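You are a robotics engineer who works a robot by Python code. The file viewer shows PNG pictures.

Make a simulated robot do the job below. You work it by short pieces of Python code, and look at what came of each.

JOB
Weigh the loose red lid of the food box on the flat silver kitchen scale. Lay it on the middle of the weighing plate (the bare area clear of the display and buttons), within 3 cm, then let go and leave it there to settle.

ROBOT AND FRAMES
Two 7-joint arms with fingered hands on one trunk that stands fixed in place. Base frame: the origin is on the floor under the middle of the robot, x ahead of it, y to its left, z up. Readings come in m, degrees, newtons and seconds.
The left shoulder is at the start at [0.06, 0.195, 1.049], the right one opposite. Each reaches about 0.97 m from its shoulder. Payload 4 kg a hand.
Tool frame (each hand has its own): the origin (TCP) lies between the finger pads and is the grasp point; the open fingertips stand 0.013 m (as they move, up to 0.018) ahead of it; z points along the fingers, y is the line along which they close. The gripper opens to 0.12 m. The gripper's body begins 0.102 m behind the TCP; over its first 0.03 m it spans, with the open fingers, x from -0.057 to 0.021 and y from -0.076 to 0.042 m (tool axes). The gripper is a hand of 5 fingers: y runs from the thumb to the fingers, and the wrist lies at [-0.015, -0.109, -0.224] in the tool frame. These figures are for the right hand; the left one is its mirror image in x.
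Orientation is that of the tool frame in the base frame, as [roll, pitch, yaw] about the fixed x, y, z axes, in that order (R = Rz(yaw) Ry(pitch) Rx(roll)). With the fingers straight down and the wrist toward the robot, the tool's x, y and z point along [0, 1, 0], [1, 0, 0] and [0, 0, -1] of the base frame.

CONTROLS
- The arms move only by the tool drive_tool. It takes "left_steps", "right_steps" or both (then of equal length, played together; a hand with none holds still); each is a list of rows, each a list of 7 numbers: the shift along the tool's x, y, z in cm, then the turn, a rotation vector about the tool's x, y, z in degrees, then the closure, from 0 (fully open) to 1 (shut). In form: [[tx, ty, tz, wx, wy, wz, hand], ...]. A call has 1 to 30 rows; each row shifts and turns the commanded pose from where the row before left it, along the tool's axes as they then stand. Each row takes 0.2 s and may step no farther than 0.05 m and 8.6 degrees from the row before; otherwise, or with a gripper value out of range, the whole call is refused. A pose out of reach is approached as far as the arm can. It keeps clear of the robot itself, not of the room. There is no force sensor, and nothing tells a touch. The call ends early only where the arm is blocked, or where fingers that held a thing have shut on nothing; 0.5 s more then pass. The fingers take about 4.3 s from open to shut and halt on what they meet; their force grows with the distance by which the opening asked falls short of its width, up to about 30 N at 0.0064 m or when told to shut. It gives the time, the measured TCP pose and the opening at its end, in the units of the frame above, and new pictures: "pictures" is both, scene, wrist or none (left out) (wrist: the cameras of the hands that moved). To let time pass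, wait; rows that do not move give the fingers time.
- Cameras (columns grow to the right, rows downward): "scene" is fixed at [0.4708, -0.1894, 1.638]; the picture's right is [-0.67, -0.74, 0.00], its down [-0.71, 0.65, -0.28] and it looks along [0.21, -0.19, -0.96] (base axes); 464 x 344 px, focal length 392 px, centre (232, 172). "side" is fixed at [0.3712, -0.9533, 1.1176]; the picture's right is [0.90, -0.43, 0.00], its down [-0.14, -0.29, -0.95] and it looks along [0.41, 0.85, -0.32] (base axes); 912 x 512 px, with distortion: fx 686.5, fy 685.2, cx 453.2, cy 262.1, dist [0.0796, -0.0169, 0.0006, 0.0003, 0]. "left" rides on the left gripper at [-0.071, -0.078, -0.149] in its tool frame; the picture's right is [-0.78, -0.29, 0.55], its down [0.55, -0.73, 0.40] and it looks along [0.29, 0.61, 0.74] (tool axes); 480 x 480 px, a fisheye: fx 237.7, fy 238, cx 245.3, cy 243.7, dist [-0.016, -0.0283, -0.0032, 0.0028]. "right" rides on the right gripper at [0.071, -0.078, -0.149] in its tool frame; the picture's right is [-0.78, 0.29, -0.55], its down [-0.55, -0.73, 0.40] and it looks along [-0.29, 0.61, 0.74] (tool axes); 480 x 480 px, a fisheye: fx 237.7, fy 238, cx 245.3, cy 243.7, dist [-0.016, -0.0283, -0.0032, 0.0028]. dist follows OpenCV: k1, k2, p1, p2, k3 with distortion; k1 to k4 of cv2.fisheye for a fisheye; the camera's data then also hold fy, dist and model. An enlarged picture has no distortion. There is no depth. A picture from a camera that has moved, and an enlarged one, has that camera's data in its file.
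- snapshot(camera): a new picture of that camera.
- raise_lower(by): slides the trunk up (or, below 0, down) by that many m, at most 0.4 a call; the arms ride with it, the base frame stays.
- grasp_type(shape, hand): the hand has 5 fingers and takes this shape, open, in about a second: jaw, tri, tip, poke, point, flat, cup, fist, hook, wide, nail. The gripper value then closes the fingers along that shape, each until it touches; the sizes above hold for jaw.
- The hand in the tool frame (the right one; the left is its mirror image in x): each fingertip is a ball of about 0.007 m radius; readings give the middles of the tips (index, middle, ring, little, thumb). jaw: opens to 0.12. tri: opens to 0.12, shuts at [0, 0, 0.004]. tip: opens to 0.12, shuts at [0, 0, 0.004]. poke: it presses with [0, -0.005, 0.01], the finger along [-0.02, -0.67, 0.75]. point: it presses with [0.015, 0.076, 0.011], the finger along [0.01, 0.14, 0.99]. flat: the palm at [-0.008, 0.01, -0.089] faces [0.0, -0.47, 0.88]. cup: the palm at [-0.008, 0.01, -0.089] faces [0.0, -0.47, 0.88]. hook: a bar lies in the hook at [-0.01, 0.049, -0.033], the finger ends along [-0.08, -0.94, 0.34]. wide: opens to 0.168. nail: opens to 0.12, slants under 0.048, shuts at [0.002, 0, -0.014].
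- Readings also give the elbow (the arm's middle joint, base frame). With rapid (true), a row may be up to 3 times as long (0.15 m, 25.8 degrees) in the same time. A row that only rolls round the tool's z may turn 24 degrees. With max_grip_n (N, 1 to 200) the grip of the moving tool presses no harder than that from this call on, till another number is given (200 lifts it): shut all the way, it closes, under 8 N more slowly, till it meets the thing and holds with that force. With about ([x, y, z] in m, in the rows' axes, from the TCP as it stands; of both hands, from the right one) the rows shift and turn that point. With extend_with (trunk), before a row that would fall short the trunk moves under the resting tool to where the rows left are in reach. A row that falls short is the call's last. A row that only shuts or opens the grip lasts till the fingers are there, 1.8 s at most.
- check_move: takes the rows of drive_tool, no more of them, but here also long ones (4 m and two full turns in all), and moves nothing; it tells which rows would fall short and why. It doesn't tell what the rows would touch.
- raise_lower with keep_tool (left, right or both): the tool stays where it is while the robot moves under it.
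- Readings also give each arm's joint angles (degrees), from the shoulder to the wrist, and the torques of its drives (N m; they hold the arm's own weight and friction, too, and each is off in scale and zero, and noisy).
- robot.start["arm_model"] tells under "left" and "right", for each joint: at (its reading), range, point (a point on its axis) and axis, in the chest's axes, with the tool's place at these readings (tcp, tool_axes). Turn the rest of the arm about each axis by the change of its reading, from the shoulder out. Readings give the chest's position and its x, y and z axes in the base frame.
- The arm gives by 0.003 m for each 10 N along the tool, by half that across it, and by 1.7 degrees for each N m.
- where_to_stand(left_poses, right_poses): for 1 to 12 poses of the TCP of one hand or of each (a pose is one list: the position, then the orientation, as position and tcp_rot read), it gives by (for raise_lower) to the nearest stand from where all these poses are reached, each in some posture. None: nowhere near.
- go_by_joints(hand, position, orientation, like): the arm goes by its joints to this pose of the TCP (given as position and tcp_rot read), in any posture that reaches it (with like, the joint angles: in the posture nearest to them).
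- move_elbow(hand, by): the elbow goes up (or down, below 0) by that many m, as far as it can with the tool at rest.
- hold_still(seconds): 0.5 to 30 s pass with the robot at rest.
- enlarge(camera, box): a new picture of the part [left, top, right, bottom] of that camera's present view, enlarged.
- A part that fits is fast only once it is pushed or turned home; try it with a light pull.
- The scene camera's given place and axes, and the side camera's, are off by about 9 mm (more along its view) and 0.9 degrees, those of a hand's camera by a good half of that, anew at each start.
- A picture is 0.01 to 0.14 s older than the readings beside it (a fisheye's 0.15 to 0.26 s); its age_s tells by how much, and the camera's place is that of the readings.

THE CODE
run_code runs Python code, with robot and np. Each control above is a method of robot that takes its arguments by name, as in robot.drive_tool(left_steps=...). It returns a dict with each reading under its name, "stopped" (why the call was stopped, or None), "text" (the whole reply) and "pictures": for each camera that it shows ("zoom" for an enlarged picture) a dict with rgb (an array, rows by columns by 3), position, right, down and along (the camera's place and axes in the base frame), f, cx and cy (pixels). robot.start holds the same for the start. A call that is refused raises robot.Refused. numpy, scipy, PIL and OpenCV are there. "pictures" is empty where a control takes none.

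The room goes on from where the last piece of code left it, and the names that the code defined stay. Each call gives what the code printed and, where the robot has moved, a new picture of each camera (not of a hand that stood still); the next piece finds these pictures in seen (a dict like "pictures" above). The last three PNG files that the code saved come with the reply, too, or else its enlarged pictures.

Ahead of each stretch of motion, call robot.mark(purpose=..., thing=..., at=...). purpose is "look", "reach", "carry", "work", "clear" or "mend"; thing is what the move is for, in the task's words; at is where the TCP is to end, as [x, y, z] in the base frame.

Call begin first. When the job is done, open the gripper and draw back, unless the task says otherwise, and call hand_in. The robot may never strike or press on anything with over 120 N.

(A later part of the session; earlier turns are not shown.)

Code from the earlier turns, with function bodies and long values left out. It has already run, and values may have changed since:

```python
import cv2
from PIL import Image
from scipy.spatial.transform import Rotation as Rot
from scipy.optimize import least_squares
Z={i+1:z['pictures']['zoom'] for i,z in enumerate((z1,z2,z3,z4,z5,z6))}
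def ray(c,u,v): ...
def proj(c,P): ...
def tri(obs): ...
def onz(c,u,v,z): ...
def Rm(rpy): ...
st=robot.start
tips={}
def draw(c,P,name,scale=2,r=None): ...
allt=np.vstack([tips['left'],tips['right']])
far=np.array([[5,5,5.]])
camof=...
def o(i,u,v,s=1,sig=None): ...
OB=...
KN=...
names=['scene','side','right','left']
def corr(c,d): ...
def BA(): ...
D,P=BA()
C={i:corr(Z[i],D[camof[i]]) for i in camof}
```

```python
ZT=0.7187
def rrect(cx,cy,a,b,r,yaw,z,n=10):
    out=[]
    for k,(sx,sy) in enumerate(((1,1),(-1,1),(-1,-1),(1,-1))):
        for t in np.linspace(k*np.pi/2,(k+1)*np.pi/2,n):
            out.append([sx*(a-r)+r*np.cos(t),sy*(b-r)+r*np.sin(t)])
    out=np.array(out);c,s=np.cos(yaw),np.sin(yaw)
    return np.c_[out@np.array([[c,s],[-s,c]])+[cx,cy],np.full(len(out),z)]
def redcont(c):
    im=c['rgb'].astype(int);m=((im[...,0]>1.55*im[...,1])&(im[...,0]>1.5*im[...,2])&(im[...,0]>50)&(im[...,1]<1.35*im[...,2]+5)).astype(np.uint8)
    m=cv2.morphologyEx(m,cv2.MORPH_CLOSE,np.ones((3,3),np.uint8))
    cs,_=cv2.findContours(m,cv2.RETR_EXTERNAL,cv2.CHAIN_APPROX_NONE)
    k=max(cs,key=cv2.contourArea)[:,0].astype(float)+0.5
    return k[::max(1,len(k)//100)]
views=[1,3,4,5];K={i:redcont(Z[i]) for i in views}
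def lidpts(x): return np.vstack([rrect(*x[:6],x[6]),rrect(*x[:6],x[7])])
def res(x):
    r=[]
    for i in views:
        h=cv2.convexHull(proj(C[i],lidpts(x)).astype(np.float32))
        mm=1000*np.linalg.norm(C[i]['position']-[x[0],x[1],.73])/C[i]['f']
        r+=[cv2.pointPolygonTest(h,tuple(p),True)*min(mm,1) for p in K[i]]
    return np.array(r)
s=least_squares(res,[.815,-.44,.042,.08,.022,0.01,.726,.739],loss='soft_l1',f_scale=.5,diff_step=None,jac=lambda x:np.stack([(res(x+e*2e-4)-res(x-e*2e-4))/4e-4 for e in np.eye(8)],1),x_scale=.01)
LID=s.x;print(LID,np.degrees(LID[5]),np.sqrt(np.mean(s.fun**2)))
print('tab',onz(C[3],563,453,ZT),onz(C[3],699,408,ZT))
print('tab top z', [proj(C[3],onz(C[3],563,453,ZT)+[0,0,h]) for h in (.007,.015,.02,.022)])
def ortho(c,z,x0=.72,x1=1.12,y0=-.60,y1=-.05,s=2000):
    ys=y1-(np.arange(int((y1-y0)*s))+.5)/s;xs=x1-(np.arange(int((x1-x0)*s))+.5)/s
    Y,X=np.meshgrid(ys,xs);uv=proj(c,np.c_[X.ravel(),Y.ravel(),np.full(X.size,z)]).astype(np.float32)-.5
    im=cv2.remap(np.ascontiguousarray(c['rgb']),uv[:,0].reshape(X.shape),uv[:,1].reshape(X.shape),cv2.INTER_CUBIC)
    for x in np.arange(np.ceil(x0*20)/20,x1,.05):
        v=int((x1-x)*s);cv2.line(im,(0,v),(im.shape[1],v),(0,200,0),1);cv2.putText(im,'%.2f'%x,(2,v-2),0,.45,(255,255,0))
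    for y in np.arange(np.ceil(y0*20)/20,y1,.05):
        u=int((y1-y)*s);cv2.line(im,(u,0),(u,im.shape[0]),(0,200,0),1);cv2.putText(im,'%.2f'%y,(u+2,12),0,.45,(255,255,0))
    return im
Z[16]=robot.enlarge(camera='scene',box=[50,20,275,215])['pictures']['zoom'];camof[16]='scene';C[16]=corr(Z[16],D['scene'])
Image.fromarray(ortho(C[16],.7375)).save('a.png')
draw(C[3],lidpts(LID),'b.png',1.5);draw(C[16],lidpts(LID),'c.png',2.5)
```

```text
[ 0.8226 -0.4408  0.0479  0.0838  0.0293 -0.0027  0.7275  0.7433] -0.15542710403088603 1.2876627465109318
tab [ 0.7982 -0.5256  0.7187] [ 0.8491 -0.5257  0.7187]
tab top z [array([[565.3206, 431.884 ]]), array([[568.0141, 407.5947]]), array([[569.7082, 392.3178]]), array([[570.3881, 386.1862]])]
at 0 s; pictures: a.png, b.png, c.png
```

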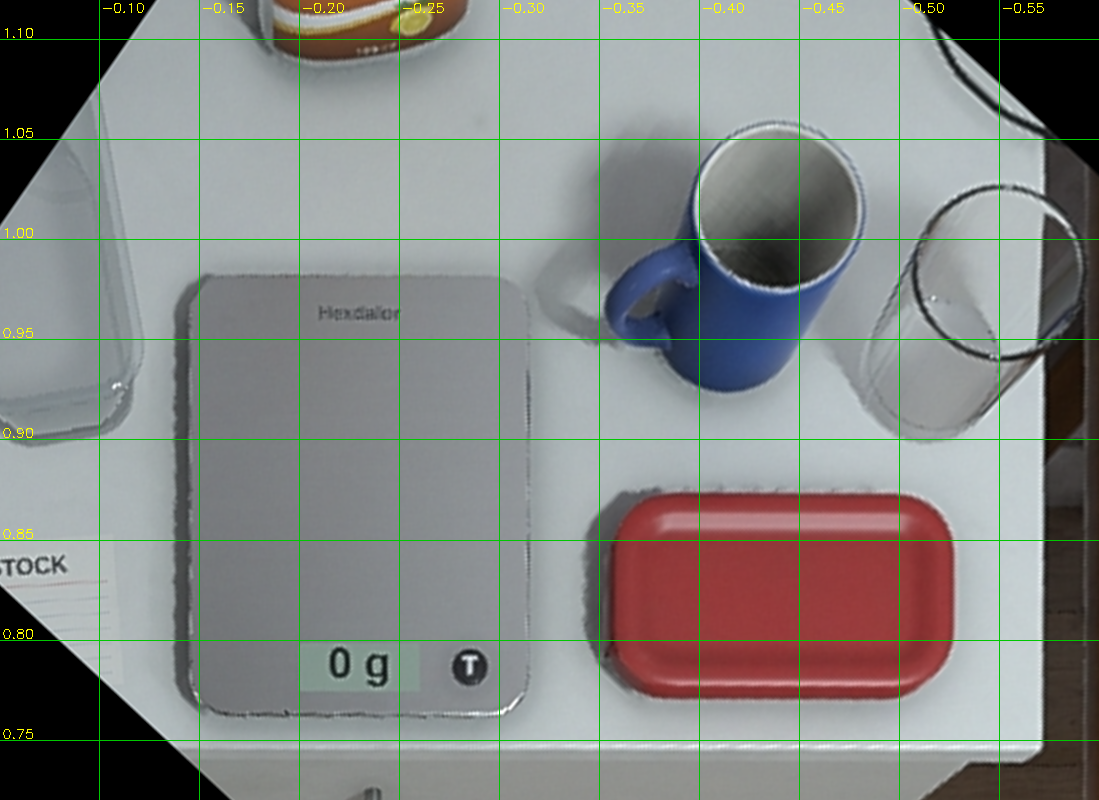

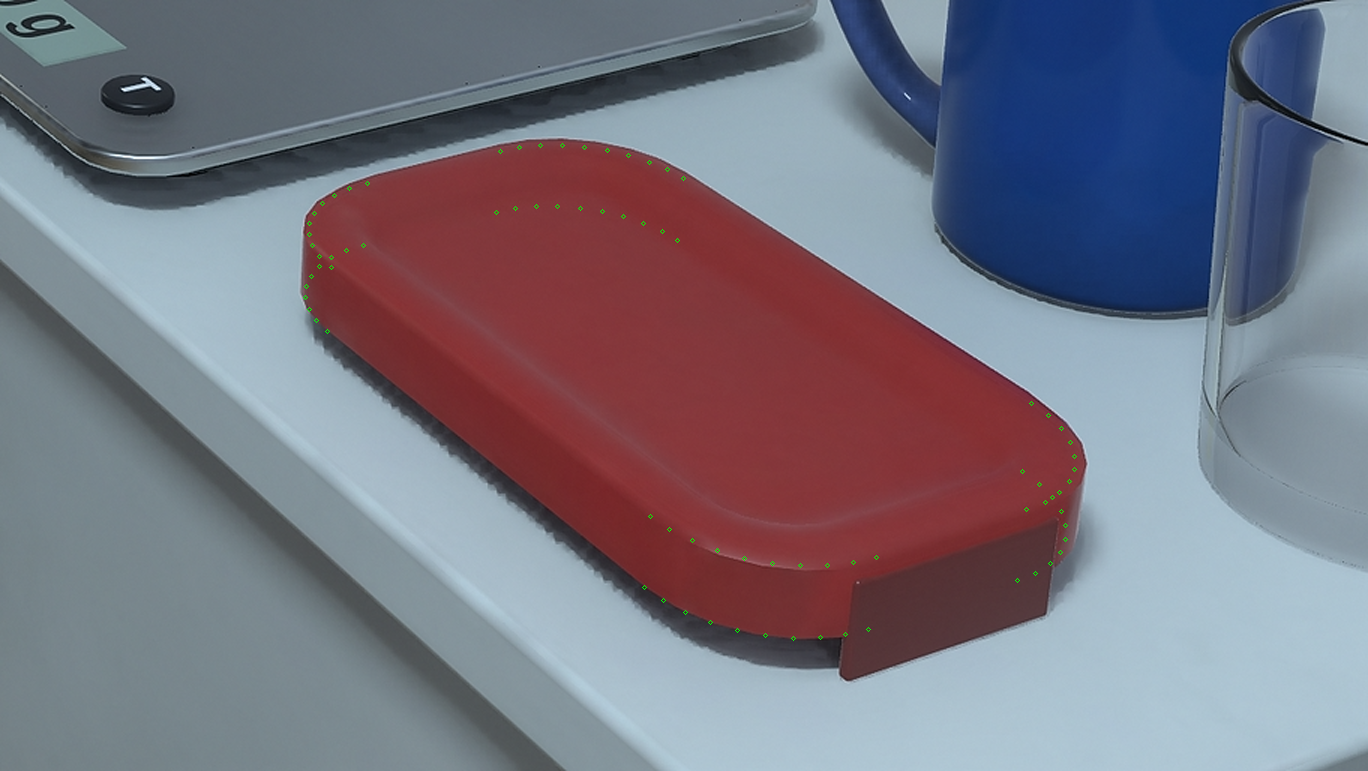

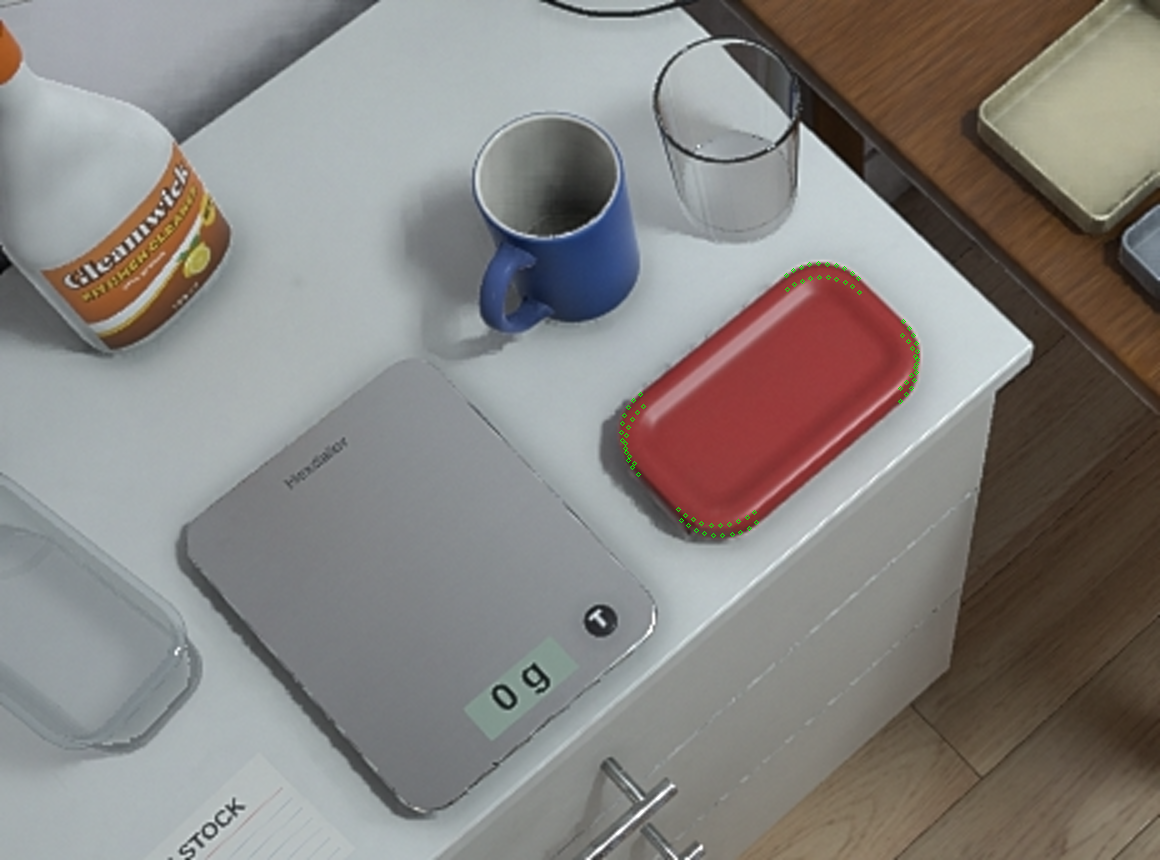

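```python
M=robot.start['arm_model']['right']
pt=np.array(M['point']);ax=np.array(M['axis']);q0=np.array(M['at'])
def inter(idx):
    A=np.zeros((3,3));b=np.zeros(3)
    for i in idx:
        N=np.eye(3)-np.outer(ax[i],ax[i]);A+=N;b+=N@pt[i]
    p=np.linalg.solve(A,b);return p,[np.linalg.norm(np.cross(p-pt[i],ax[i])) for i in idx]
Sh,e=inter([0,1,2]);print(Sh,e);W,e=inter([4,5,6]);print(W,e)
for q in (2,10,20,25,30,35,40,50,60):
    R=Rot.from_rotvec(ax[3]*np.radians(q-q0[3])).as_matrix()
    print(q,np.linalg.norm(pt[3]+R@(W-pt[3])-Sh))
Wt=np.array(M['tool_axes'])@(W-M['tcp']);print(Wt)
R0=np.array([[0,1,0],[1,0,0],[0,0,-1.]]).T
def ori(th,ph,yaw):
    # th: lean of the wrist to the right (about base x); ph: lean of the wrist back
    return Rot.from_euler('z',yaw,degrees=True).as_matrix()@Rot.from_euler('y',-ph,degrees=True).as_matrix()@Rot.from_euler('x',th,degrees=True).as_matrix()@R0
def pose(p,R): return [float(v) for v in list(p)+list(Rot.from_matrix(R).as_euler('xyz',degrees=True))]
Sb=Sh+np.array(st['chest position'])
for th,ph in((0,0),(0,3),(5,3),(8,3),(8,5),(12,4)):
    pg=np.array([.8228,-.437,.738]);w=pg+ori(th,ph,0)@Wt
    s='th %d ph %d pick %.3f (h %.3f)'%(th,ph,np.linalg.norm(w-Sb),np.linalg.norm((w-Sb)[:2]))
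    for yaw in(0,-30,-40,-45):
        pp=np.array([.891,-.227,.757]);w=pp+ori(th,ph,yaw)@Wt;s+=' | %d: %.3f (h %.3f)'%(yaw,np.linalg.norm(w-Sb),np.linalg.norm((w-Sb)[:2]))
    print(s)
    print(robot.where_to_stand(right_poses=[pose(pg,ori(th,ph,0)),pose(pp,ori(th,ph,-40))])['text'])
```

```text
[ 0.0589 -0.1931  0.0006] [np.float64(4.110074098254941e-05), np.float64(2.4514132465157708e-05), np.float64(2.8693444302218847e-05)]
[ 0.3102 -0.4419  0.1503] [np.float64(0.032456913547529255), np.float64(2.4873007052213052e-05), np.float64(0.03245368417978559)]
2 0.7079059939908212
10 0.7104809589151603
20 0.7088424105020925
25 0.706001997760165
30 0.7018205543393236
35 0.6963060913050586
40 0.6894691755144653
50 0.6718829163844215
60 0.6491966155659852
[ 0.0107 -0.0926 -0.2357]
th 0 ph 0 pick 0.713 (h 0.709) | 0: 0.740 (h 0.738) | -30: 0.758 (h 0.756) | -40: 0.769 (h 0.767) | -45: 0.775 (h 0.773)
by: None
th 0 ph 3 pick 0.702 (h 0.697) | 0: 0.728 (h 0.726) | -30: 0.748 (h 0.745) | -40: 0.760 (h 0.758) | -45: 0.768 (h 0.765)
by: None
th 5 ph 3 pick 0.709 (h 0.704) | 0: 0.729 (h 0.727) | -30: 0.737 (h 0.734) | -40: 0.746 (h 0.744) | -45: 0.752 (h 0.750)
by: None
th 8 ph 3 pick 0.713 (h 0.709) | 0: 0.730 (h 0.727) | -30: 0.731 (h 0.728) | -40: 0.738 (h 0.736) | -45: 0.743 (h 0.741)
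by: None
th 8 ph 5 pick 0.706 (h 0.701) | 0: 0.723 (h 0.720) | -30: 0.724 (h 0.721) | -40: 0.733 (h 0.730) | -45: 0.738 (h 0.735)
by: None
th 12 ph 4 pick 0.717 (h 0.711) | 0: 0.728 (h 0.725) | -30: 0.720 (h 0.717) | -40: 0.725 (h 0.722) | -45: 0.729 (h 0.726)
by: None
at 0 s; pictures: scene, side
```

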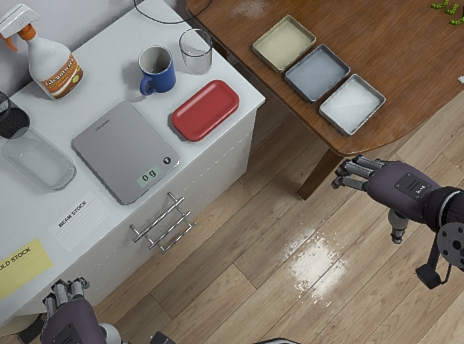

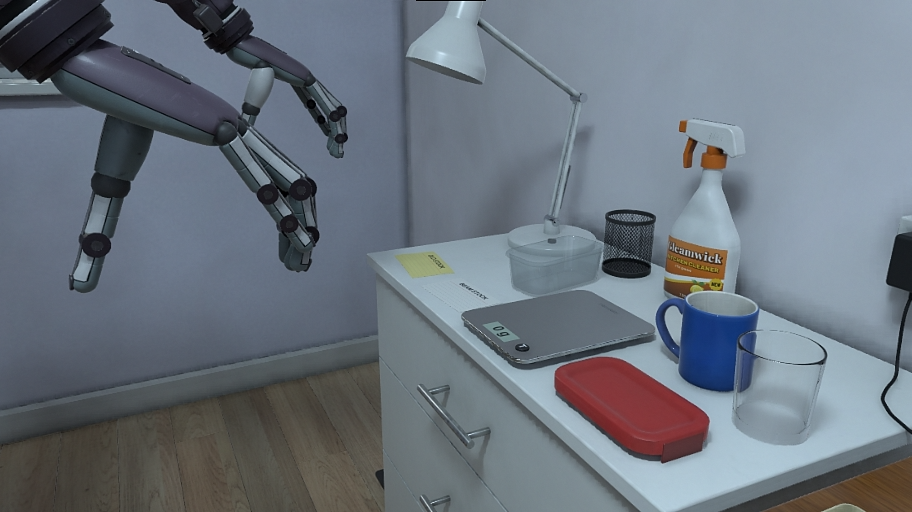

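```python
rng=np.array(M['range']);T0=np.array(M['tcp']);A0=np.array(M['tool_axes']).T
def fk(q,allp=False):
    R=np.eye(3);t=np.zeros(3);ps=[]
    for i in range(7):
        ps.append(R@pt[i]+t)
        Ri=Rot.from_rotvec(ax[i]*np.radians(q[i]-q0[i])).as_matrix()
        t=R@(pt[i]-Ri@pt[i])+t;R=R@Ri
    return (R@T0+t,R@A0,np.array(ps)) if allp else (R@T0+t,R@A0)
ch=np.array(st['chest position'])
def maxx(p,R,dz=0):
    def f(q):
        a,B=fk(q);a=a+ch+[0,0,dz]
        return np.r_[(a[0]-1.2)*.3,(a[1:]-p[1:])*10,Rot.from_matrix(B@R.T).as_rotvec()*5]
    best=None
    for s0 in ([0,-70,0,20,0,30,-10],[20,-70,-40,20,30,30,-10]):
        s=least_squares(f,s0,bounds=(rng[:,0]+2,rng[:,1]-2))
        if best is None or s.cost<best.cost:best=s
    return fk(best.x)[0][0]+ch[0],best.x
for th,ph in((0,0),(0,5),(8,5),(0,10)):
    x,q=maxx(pg,ori(th,ph,0));print(th,ph,'pick',round(x,3),q.round(0),[ (yaw,round(maxx(pp,ori(th,ph,yaw))[0],3)) for yaw in(30,0,-30,-40)])
def wts(p,R):
    return robot.where_to_stand(right_poses=[pose(p,R)]).get('by')
for th,ph in((0,0),(0,3),(0,6),(0,10),(8,5),(8,8),(-8,5)):
    print(th,ph,'pick',wts(pg,ori(th,ph,0)),'place',[(yaw,wts(pp,ori(th,ph,yaw))) for yaw in(30,0,-20,-30)])
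```

```text
0 0 pick 0.656 [-111.  -68. -113.   78.   90.  -38. -170.] [(30, np.float64(-0.124)), (0, np.float64(-0.093)), (-30, np.float64(-0.086)), (-40, np.float64(-0.088))]
0 5 pick 0.685 [-113.  -69. -115.   76.   90.  -32. -170.] [(30, np.float64(-0.097)), (0, np.float64(-0.07)), (-30, np.float64(-0.068)), (-40, np.float64(-0.071))]
8 5 pick 0.524 [-116.  -35. -145.  112.    9.   -1.  -55.] [(30, np.float64(0.473)), (0, np.float64(-0.051)), (-30, np.float64(-0.045)), (-40, np.float64(-0.048))]
0 10 pick 0.712 [-115.  -70. -117.   73.   90.  -26. -170.] [(30, np.float64(-0.069)), (0, np.float64(-0.048)), (-30, np.float64(-0.05)), (-40, np.float64(-0.054))]
0 0 pick None place [(30, None), (0, None), (-20, None), (-30, None)]
0 3 pick None place [(30, None), (0, None), (-20, None), (-30, None)]
0 6 pick -0.1 place [(30, None), (0, None), (-20, None), (-30, None)]
0 10 pick -0.1 place [(30, None), (0, None), (-20, None), (-30, None)]
8 5 pick None place [(30, None), (0, None), (-20, None), (-30, None)]
8 8 pick None place [(30, None), (0, None), (-20, -0.1), (-30, None)]
-8 5 pick -0.1 place [(30, None), (0, None), (-20, None), (-30, None)]
at 0 s; pictures: scene, side
```

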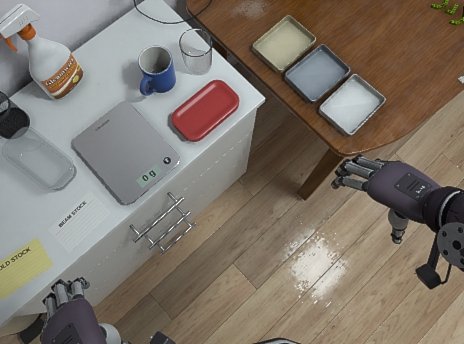

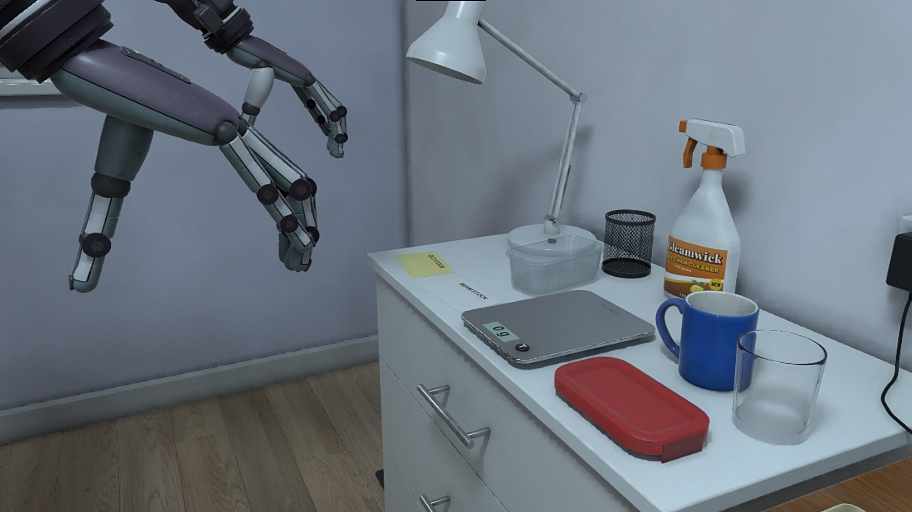

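```python
def maxx(p,R,dz=-0.07):
    def f(q):
        a,B=fk(q);a=a+ch+[0,0,dz]
        return np.r_[(a[0]-1.2)*.3,(a[1:]-p[1:])*10,Rot.from_matrix(B@R.T).as_rotvec()*5]
    best=None
    for s0 in ([0,80,0,20,0,30,-10],):
        s=least_squares(f,s0,bounds=(rng[:,0]+2,rng[:,1]-2))
        if best is None or s.cost<best.cost:best=s
    return fk(best.x)[0][0]+ch[0],best.x
for th,ph in((0,0),(0,5),(8,5),(0,10)):
    x,q=maxx(pg,ori(th,ph,0));print(th,ph,'pick',round(x,3),q.round(0),[ (yaw,round(float(maxx(pp,ori(th,ph,yaw))[0]),3)) for yaw in(30,0,-30,-40)])
def row(p0,Ra,p1,Rb,g): return [float(v) for v in list(100*Ra.T@(np.array(p1)-p0))+list(np.degrees(Rot.from_matrix(Ra.T@Rb).as_rotvec()))+[g]]
pr=np.array(st['right_position']);Rr=Rm(st['right_tcp_rot'])
for th,ph in((0,0),(0,5),(0,10)):
    Rg=ori(th,ph,0)
    r=robot.check_move(right_steps=[row(pr,Rr,pg+[0,0,.06],Rg,0),row(pg+[0,0,.06],Rg,pg,Rg,0),row(pg,Rg,pp,Rg,0)])
    print(th,ph,r)
```

```text
0 0 pick 0.844 [ 26.  83.  75.  22. -90.  53.  -6.] [(30, 0.863), (0, 0.89), (-30, 0.885), (-40, 0.876)]
0 5 pick 0.863 [ 26.  84.  76.  22. -90.  47.  -7.] [(30, 0.878), (0, 0.909), (-30, 0.901), (-40, 0.89)]
8 5 pick 0.85 [ 29.  84.  87.  22. -90.  51. -11.] [(30, 0.858), (0, 0.906), (-30, 0.916), (-40, 0.91)]
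0 10 pick 0.88 [ 27.  85.  77.  22. -90.  41.  -7.] [(30, 0.892), (0, 0.927), (-30, 0.916), (-40, 0.903)]
0 0 {'stopped': None, 'text': 'right hand would fall short: row 3 (row 3: the arm is stretched; short by 0.012 m and 0.0 degrees; the last pose is in reach with the trunk moved by -0.05 m; with extend_with the robot looks for a place from which the rows are in reach)\nright fingertips at the last pose, as now bent (base frame): [[0.958, -0.219, 0.754], [0.958, -0.236, 0.754], [0.959, -0.253, 0.759], [0.96, -0.268, 0.777], [0.824, -0.225, 0.757]]', 'right hand would fall short': 'row 3 (row 3: the arm is stretched; short by 0.012 m and 0.0 degrees; the last pose is in reach with the trunk moved by -0.05 m; with extend_with the robot looks for a place from which the rows are in reach)', 'right fingertips at the last pose, as now bent (base frame)': [[0.958, -0.219, 0.754], [0.958, -0.236, 0.754], [0.959, -0.253, 0.759], [0.96, -0.268, 0.777], [0.824, -0.225, 0.757]], 'pictures': {}}
0 5 {'stopped': None, 'text': 'every row is in reach\nright fingertips at the last pose, as now bent (base frame): [[0.958, -0.219, 0.76], [0.958, -0.236, 0.76], [0.959, -0.253, 0.765], [0.958, -0.268, 0.783], [0.825, -0.225, 0.751]]', 'every row is in reach': '', 'right fingertips at the last pose, as now bent (base frame)': [[0.958, -0.219, 0.76], [0.958, -0.236, 0.76], [0.959, -0.253, 0.765], [0.958, -0.268, 0.783], [0.825, -0.225, 0.751]], 'pictures': {}}
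0 10 {'stopped': None, 'text': 'every row is in reach\nright fingertips at the last pose, as now bent (base frame): [[0.958, -0.219, 0.766], [0.958, -0.236, 0.766], [0.958, -0.253, 0.771], [0.956, -0.268, 0.789], [0.826, -0.225, 0.745]]', 'every row is in reach': '', 'right fingertips at the last pose, as now bent (base frame)': [[0.958, -0.219, 0.766], [0.958, -0.236, 0.766], [0.958, -0.253, 0.771], [0.956, -0.268, 0.789], [0.826, -0.225, 0.745]], 'pictures': {}}
at 0 s; pictures: scene, side
```

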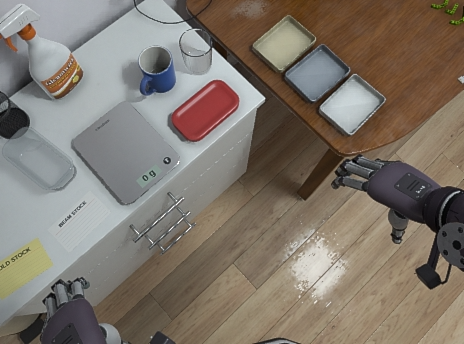

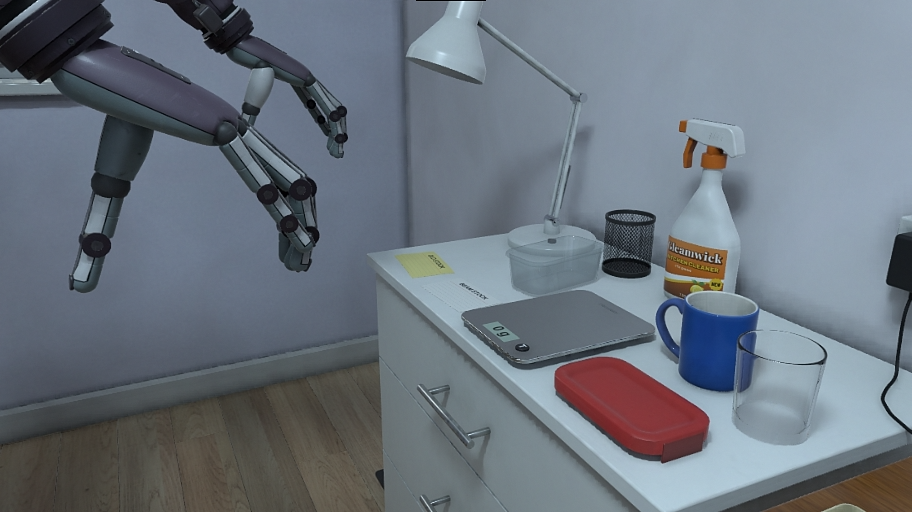

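```python
def circ(x,n=120): t=np.linspace(0,2*np.pi,n);return np.c_[x[0]+x[3]*np.cos(t),x[1]+x[3]*np.sin(t),np.full(n,x[2])]
def fitc(obs,x0):
    def f(x): return [np.linalg.norm(onz(c,u,v,x[2])[:2]-x[:2])-x[3] for c,u,v in obs]
    s=least_squares(f,x0);return s.x,np.abs(s.fun).max()
g=[(C[12],u/1.5,v/1.5) for u,v in((784,225),(870,189),(1000,213),(1060,268),(990,301),(860,281))]+[(C[16],u/2.5,v/2.5) for u,v in((653,102),(730,36),(802,100),(725,162))]
m=[(C[12],u/1.5,v/1.5) for u,v in((619,95),(705,66),(810,86),(853,123),(770,150),(670,134))]+[(C[16],u/2.5,v/2.5) for u,v in((473,178),(550,113),(624,175),(548,239))]
GL,e=fitc(g,[.95,-.52,.81,.04]);print('glass',GL,e);MG,e=fitc(m,[.97,-.42,.81,.04]);print('mug',MG,e)
print('handle',tri([(C[12],530/1.5,160/1.5),(C[16],486/2.5,312/2.5),(C[4],307,220)]))
# finger joints from the side view, in the tool frame
def ony(c,u,v,y):
    o_,d=ray(c,u,v);return o_+d*(y-o_[1])/d[1]
for n,(u,v),xt in(('littleDIP',(955,438),-.050),('littlePIP',(873,326),-.050),('littleMCP',(715,92),-.045),('little nail',(1055,520),-.043),('ringPIP',(999,307),-.035),('ringPIP out',(1043,307),-.035),('midPIP out',(1060,300),-.019),('ringDIP out',(1070,483),-.035)):
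    print(n,Rr.T@(ony(C[7],u/1.5,v/1.5,pr[1]+xt)-pr))
```

```text
glass [ 0.9421 -0.5217  0.8119  0.0404] 0.0021977681836621507
mug [ 0.9683 -0.4185  0.8157  0.0397] 0.0020726207049239984
handle (array([ 0.9469, -0.3484,  0.7682]), [np.float64(4.8), np.float64(7.0), np.float64(6.3)])
littleDIP [-0.0499  0.0592 -0.0354]
littlePIP [-0.0499  0.047  -0.0566]
littleMCP [-0.0448  0.026  -0.0967]
little nail [-0.043   0.0775 -0.016 ]
ringPIP [-0.0349  0.072  -0.0543]
ringPIP out [-0.0349  0.0799 -0.0535]
midPIP out [-0.0189  0.0871 -0.0508]
ringDIP out [-0.035   0.0827 -0.0201]
at 0 s; pictures: none, as the robot has not moved
```

```python
from scipy.interpolate import CubicSpline,PchipInterpolator
HS=np.array([[.006,.069,.005,.009],[-.011,.069,.005,.009],[-.027,.069,0,.009],[-.043,.069,-.018,.009],[0,-.067,.002,.009],
 [-.048,.059,-.035,.010],[-.048,.047,-.057,.011],[-.028,.072,-.054,.012],[-.028,.076,-.02,.010],[-.009,.079,-.051,.012],[-.01,.077,-.016,.010],[.012,.070,-.05,.012],[.008,.072,-.016,.01]])
def clear(p,R):
    Q=p+HS[:,:3]@R.T;out=[]
    for cx,cy,top,r in (GL,MG,(.946,-.357,.81,.015)):
        dh=np.maximum(np.hypot(Q[:,0]-cx,Q[:,1]-cy)-r,0);dv=np.maximum(Q[:,2]-top,0)
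        out.append((np.hypot(dh,dv)-HS[:,3]).min())
    return np.array(out)
for th,ph in((0,3),(5,3),(8,3),(8,4),(10,3)):
    Rg=ori(th,ph,0);pg=np.array([.8228,-.436,.738])
    print(th,ph,'pick',np.min([clear(pg+[0,0,h],Rg) for h in np.arange(0,.12,.01)],0))
    for yaw in(-30,-38):
        Rp=ori(th,ph,yaw);pp=np.array([.892,-.226,.757])
        r=robot.check_move(right_steps=[row(pr,Rr,pg+[0,0,.06],Rg,0),row(pg+[0,0,.06],Rg,pg,Rg,0),row(pg,Rg,pg+[0,0,.05],Rg,0),row(pg+[0,0,.05],Rg,pp+[0,0,.03],Rp,0),row(pp+[0,0,.03],Rp,pp,Rp,0)])
        print('   ',yaw,clear(pp,Rp),round(maxx(pp,Rp,0)[0],3),round(maxx(pp,Rp,-.07)[0],3),r['text'])
```

```text
0 3 pick [0.0174 0.0225 0.0603]
    -30 [0.1754 0.0786 0.0381] 0.891 0.895 right hand would fall short: row 5 (row 5: the arm is stretched; short by 0.008 m and 0.0 degrees; another posture of the arm reaches the last pose; with extend_with the robot looks for a place from which the rows are in reach)
right fingertips at the last pose, as now bent (base frame): [[0.953, -0.253, 0.758], [0.945, -0.268, 0.758], [0.937, -0.283, 0.763], [0.93, -0.296, 0.781], [0.834, -0.191, 0.753]]
    -38 [0.1718 0.078  0.0375] 0.883 0.887 right hand would fall short: row 4, 5 (row 4: the arm is stretched; short by 0.019 m and 3.0 degrees; no clear posture reaches the last pose from here; it does with the tool turned by [4.0, -30.0, 1.0] degrees about the base axes; with extend_with the robot looks for a place from which the rows are in reach)
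right fingertips at the last pose, as now bent (base frame): [[0.949, -0.261, 0.758], [0.938, -0.274, 0.758], [0.929, -0.288, 0.763], [0.919, -0.3, 0.781], [0.84, -0.183, 0.753]]
5 3 pick [0.0163 0.0241 0.0637]
    -30 [0.1741 0.0776 0.0369] 0.901 0.905 every row is in reach
right fingertips at the last pose, as now bent (base frame): [[0.954, -0.252, 0.758], [0.945, -0.267, 0.757], [0.937, -0.282, 0.76], [0.929, -0.297, 0.777], [0.834, -0.191, 0.753]]
    -38 [0.1706 0.0771 0.0367] 0.895 0.899 every row is in reach
right fingertips at the last pose, as now bent (base frame): [[0.949, -0.261, 0.758], [0.939, -0.274, 0.757], [0.929, -0.288, 0.76], [0.919, -0.301, 0.777], [0.84, -0.183, 0.753]]
8 3 pick [0.0158 0.0252 0.065 ]
    -30 [0.1728 0.077  0.0364] 0.906 0.91 every row is in reach
right fingertips at the last pose, as now bent (base frame): [[0.954, -0.252, 0.759], [0.945, -0.267, 0.756], [0.937, -0.283, 0.759], [0.929, -0.298, 0.775], [0.835, -0.191, 0.753]]
    -38 [0.17   0.0767 0.0363] 0.902 0.906 every row is in reach
right fingertips at the last pose, as now bent (base frame): [[0.949, -0.261, 0.759], [0.939, -0.274, 0.756], [0.929, -0.288, 0.759], [0.918, -0.302, 0.775], [0.84, -0.183, 0.753]]
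8 4 pick [0.016  0.026  0.0652]
    -30 [0.1731 0.0772 0.0366] 0.909 0.913 every row is in reach
right fingertips at the last pose, as now bent (base frame): [[0.954, -0.252, 0.76], [0.945, -0.267, 0.757], [0.937, -0.283, 0.76], [0.929, -0.298, 0.776], [0.835, -0.191, 0.752]]
    -38 [0.1702 0.077  0.0366] 0.905 0.909 every row is in reach
right fingertips at the last pose, as now bent (base frame): [[0.949, -0.261, 0.76], [0.939, -0.274, 0.757], [0.929, -0.288, 0.76], [0.918, -0.302, 0.776], [0.84, -0.183, 0.752]]
10 3 pick [0.0155 0.0258 0.0655]
    -30 [0.1719 0.0767 0.0361] 0.909 0.914 every row is in reach
right fingertips at the last pose, as now bent (base frame): [[0.954, -0.252, 0.759], [0.946, -0.267, 0.756], [0.937, -0.282, 0.758], [0.929, -0.298, 0.773], [0.835, -0.191, 0.754]]
    -38 [0.1697 0.0765 0.0361] 0.906 0.911 every row is in reach
right fingertips at the last pose, as now bent (base frame): [[0.949, -0.26, 0.759], [0.939, -0.274, 0.756], [0.929, -0.288, 0.758], [0.918, -0.302, 0.773], [0.84, -0.183, 0.754]]
at 0 s; pictures: scene, side
```

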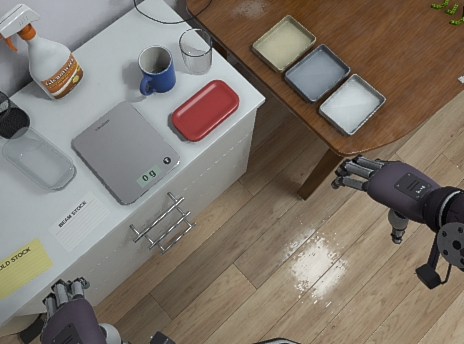

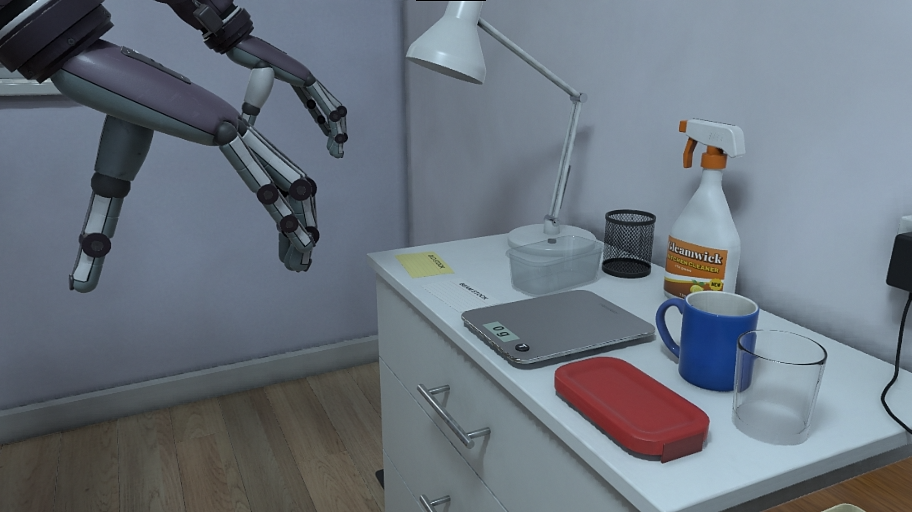

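```python
from scipy.spatial.transform import Slerp
def bez(cp,n=400):
    cp=np.array(cp,float);t=np.linspace(0,1,n)[:,None]
    from math import comb
    k=len(cp)-1
    return sum(comb(k,i)*(1-t)**(k-i)*t**i*cp[i] for i in range(k+1))
def ease(t): return t*t*(3-2*t)
def path(cp,Ra,Rb,n,r0=0,r1=1):
    B=bez(cp);L=np.r_[0,np.cumsum(np.linalg.norm(np.diff(B,axis=0),axis=1))]
    sl=Slerp([0,1],Rot.from_matrix([Ra,Rb]));out=[]
    for t in np.arange(1,n+1)/n:
        s=ease(t);p=np.array([np.interp(s*L[-1],L,B[:,j]) for j in range(3)])
        out.append((p,sl(ease(np.clip((t-r0)/(r1-r0),0,1))).as_matrix()))
    return out
def rows(p,R,ps,g):
    out=[];g=np.broadcast_to(g,len(ps))
    for (p1,R1),gi in zip(ps,g): out.append(row(p,R,p1,R1,gi));p,R=p1,R1
    return out
Rg=ori(9,3,0);pg=np.array([.8228,-.436,.738]);pre=pg+[-.002,0,.04]
ps=path([pr,[.64,-.445,.93],[.812,-.436,.88],pre],Rr,Rg,18,0,.8)
rw=rows(pr,Rr,ps,0)
print(max(np.linalg.norm(r[:3]) for r in rw),np.min([clear(*a) for a in ps],0))
c=robot.check_move(right_steps=rw);print(c['text'])
if 'every row' in c['text']:
    robot.mark(purpose='reach',thing='red lid of the food box',at=[float(v) for v in pg])
    r=robot.drive_tool(right_steps=rw);print(r['text']);cmd=ps[-1]
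```

```text
3.99169414688151 [0.0172 0.0277 0.0664]
every row is in reach
right fingertips at the last pose, as now bent (base frame): [[0.888, -0.428, 0.78], [0.888, -0.445, 0.777], [0.889, -0.462, 0.78], [0.889, -0.48, 0.795], [0.754, -0.434, 0.775]]
time_s: 4.9
left_position: [0.5698, -0.021, 0.9594]
left_tcp_rot: [-180.0, -0.1, 90.0]
left_width: 0.1195
left_shape: jaw
left_fingertips: [[-0.006, 0.067, 0.0049], [0.0112, 0.0665, 0.0045], [0.0281, 0.0685, -0.0005], [0.0436, 0.0695, -0.0178], [0.0004, -0.0673, 0.0021]]
left_joint angles: [-82.9, 54.2, -63.6, 106.5, 24.5, 22.7, 14.1]
left_joint torques: [-5.43, -19.06, -5.84, -8.37, -0.64, -0.86, -0.02]
left_elbow: [0.1279, -0.0072, 1.3276]
right_position: [0.8213, -0.4356, 0.7798]
right_tcp_rot: [177.1, -9.0, 90.5]
right_width: 0.1199
right_shape: jaw
right_fingertips: [[0.0064, 0.0668, 0.0052], [-0.0109, 0.0676, 0.0046], [-0.0274, 0.0674, -0.0005], [-0.0427, 0.0693, -0.0181], [-0.0005, -0.0669, 0.0021]]
right_joint angles: [19.3, 70.4, 0.8, 29.8, 6.0, 38.9, -27.2]
right_joint torques: [-10.09, -27.52, 0.86, -9.44, -0.36, -0.77, -0.06]
right_elbow: [0.3803, -0.3281, 1.0884]
right joints allow a turn about the tool's z of: [60.0, 0.0]
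trunk travel left (down, up): [-0.471, 0.119]
chest position: [0.003, -0.0009, 1.048]
chest axes: [[1.0, 0.0, -0.0024], [0.0, 1.0, 0.0015], [0.0024, -0.0015, 1.0]]
at 5 s; pictures: scene, right, side
```

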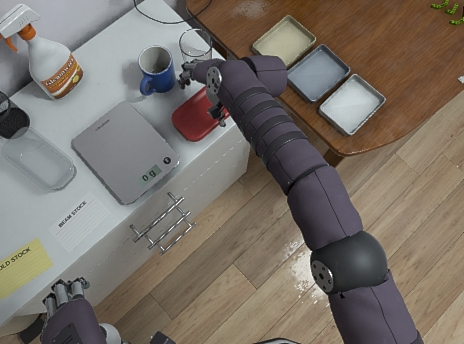

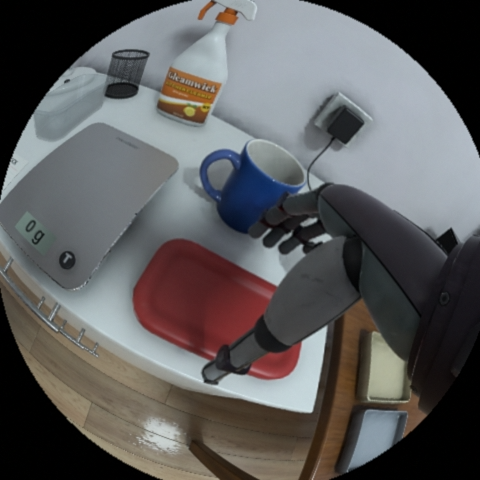

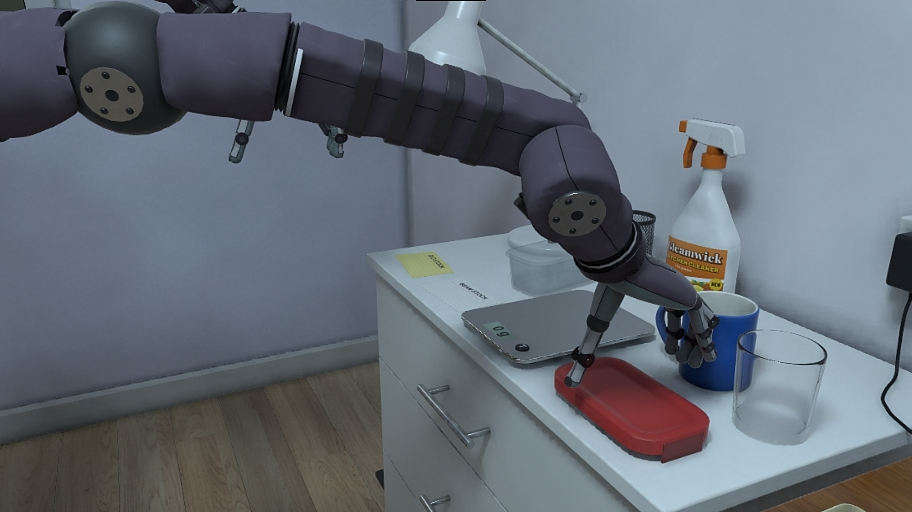

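```python
def tipsof(r): return np.array(r['right_position'])+np.array(r['right_fingertips'])@Rm(r['right_tcp_rot']).T
cr=corr(seen['right'],D['right']);view1=seen['right']
plate=rrect(.872,-.230,.110,.085,.016,0,.7372)
draw(cr,np.vstack([lidpts(LID),plate,[P[k] for k in P]]),'a.png',2.2)
zs=corr(robot.enlarge(camera='side',box=[530,270,840,480])['pictures']['zoom'],D['side'])
draw(zs,tipsof(r),'b.png',1.5,.007)
```

```text
at 5 s; pictures: a.png, b.png
```

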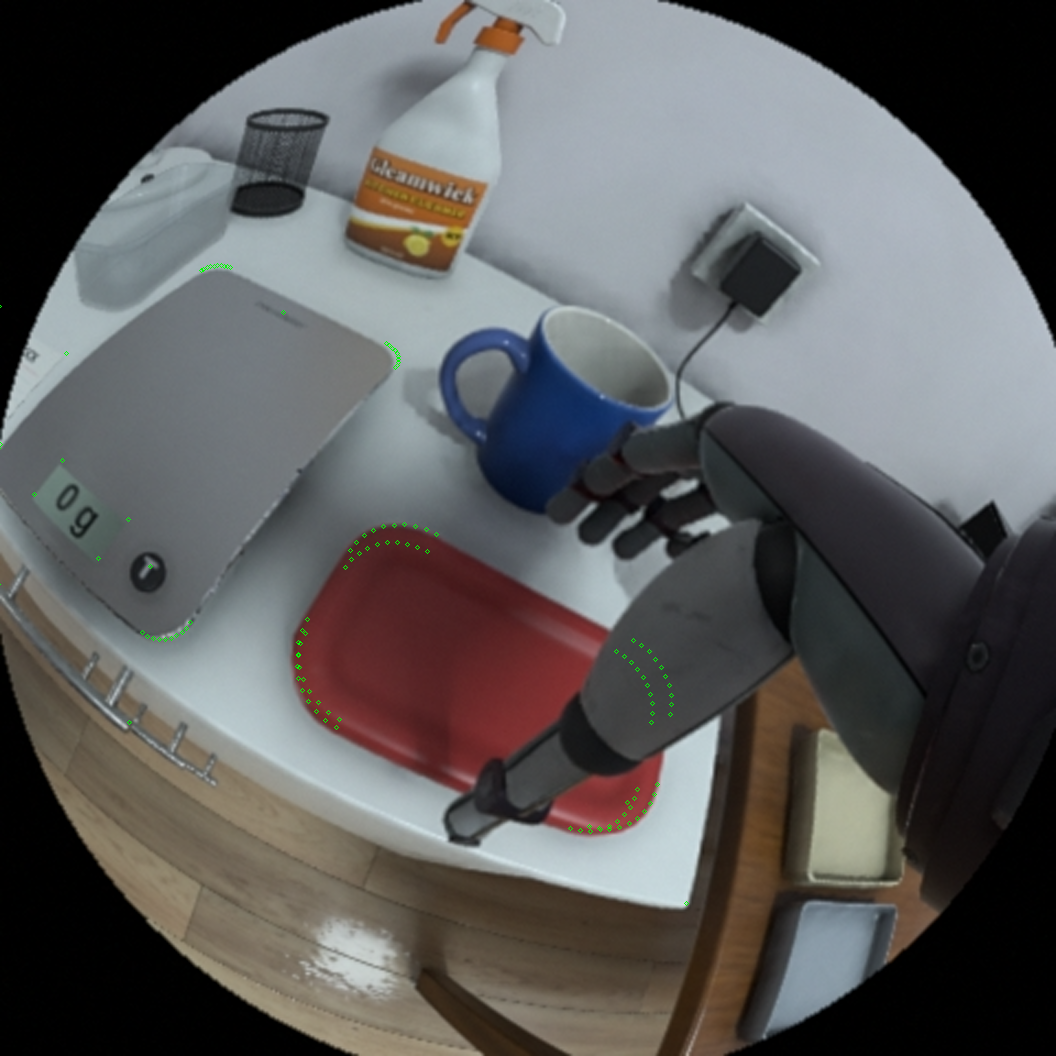

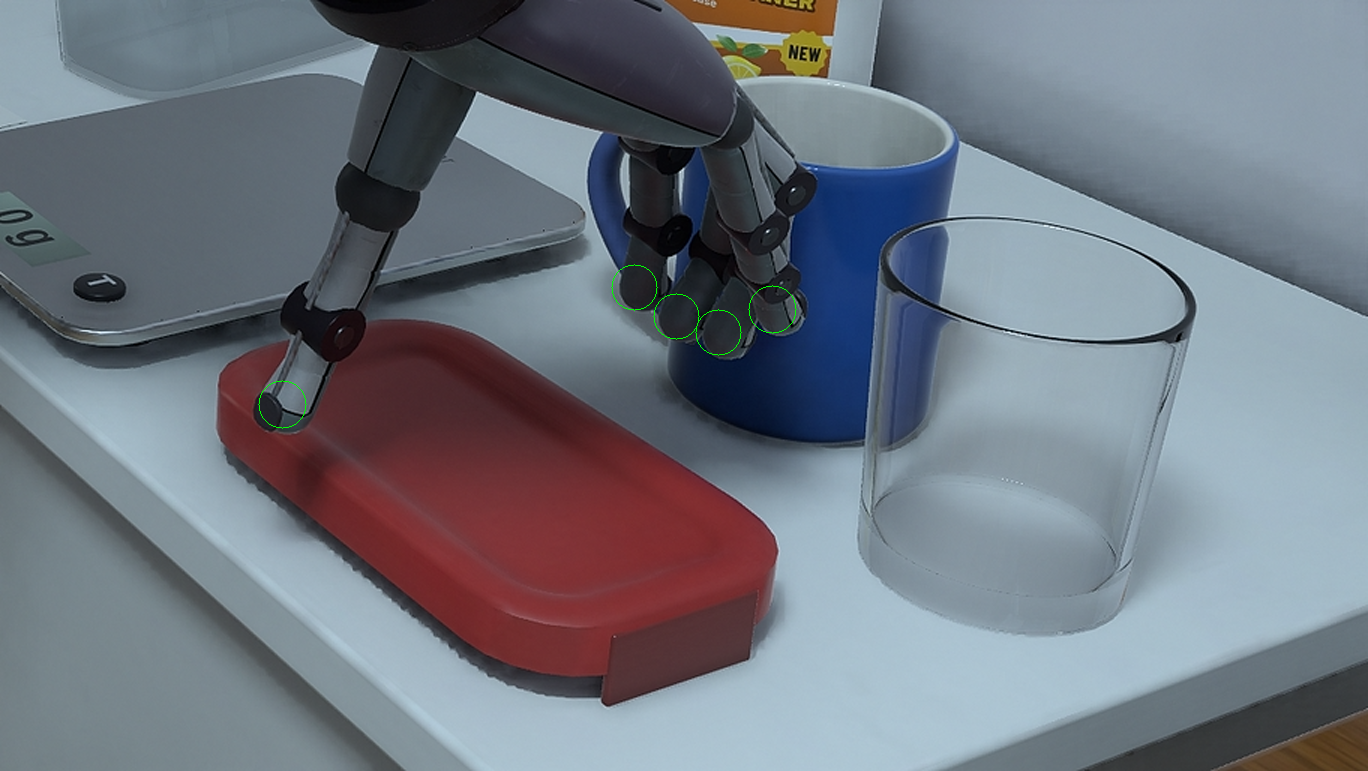

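```python
pg=np.array([.8215,-.436,.7358])
ps=path([cmd[0],pg],cmd[1],Rg,6)
r=robot.drive_tool(right_steps=rows(*cmd,ps,0));cmd=ps[-1]
print(r['stopped'],r['right_position'],r['right_tcp_rot']);print(tipsof(r))
if r['stopped'] is None and np.linalg.norm(np.array(r['right_position'])-pg)<.004:
    r=robot.drive_tool(right_steps=[[0,0,0,0,0,0,1]],max_grip_n=10)
    print(r['stopped'],r['time_s'],r['right_position'],r['right_tcp_rot'],r['right_width'],r['right_fingertips']);print(tipsof(r))
zs=corr(robot.enlarge(camera='side',box=[530,270,840,480])['pictures']['zoom'],D['side'])
draw(zs,tipsof(r),'b.png',1.5,.007)
```

```text
None [0.8219, -0.4349, 0.7381] [177.1, -9.0, 90.4]
[[ 0.8888 -0.4278  0.7373]
 [ 0.8897 -0.445   0.7352]
 [ 0.8894 -0.4621  0.7377]
 [ 0.8905 -0.48    0.7527]
 [ 0.7552 -0.435   0.7326]]
None 8.3 [0.8218, -0.435, 0.7379] [177.1, -9.0, 90.5] 0.0945 [[0.0059, 0.054, 0.0053], [-0.0112, 0.0553, 0.0058], [-0.0271, 0.0551, 0.0005], [-0.0433, 0.0538, -0.0156], [0.0006, -0.053, 0.0039]]
[[ 0.8759 -0.4283  0.7363]
 [ 0.8774 -0.4451  0.7332]
 [ 0.8771 -0.4616  0.7359]
 [ 0.8751 -0.4802  0.7492]
 [ 0.7691 -0.4338  0.7315]]
at 8 s; pictures: scene, right, side, b.png
```

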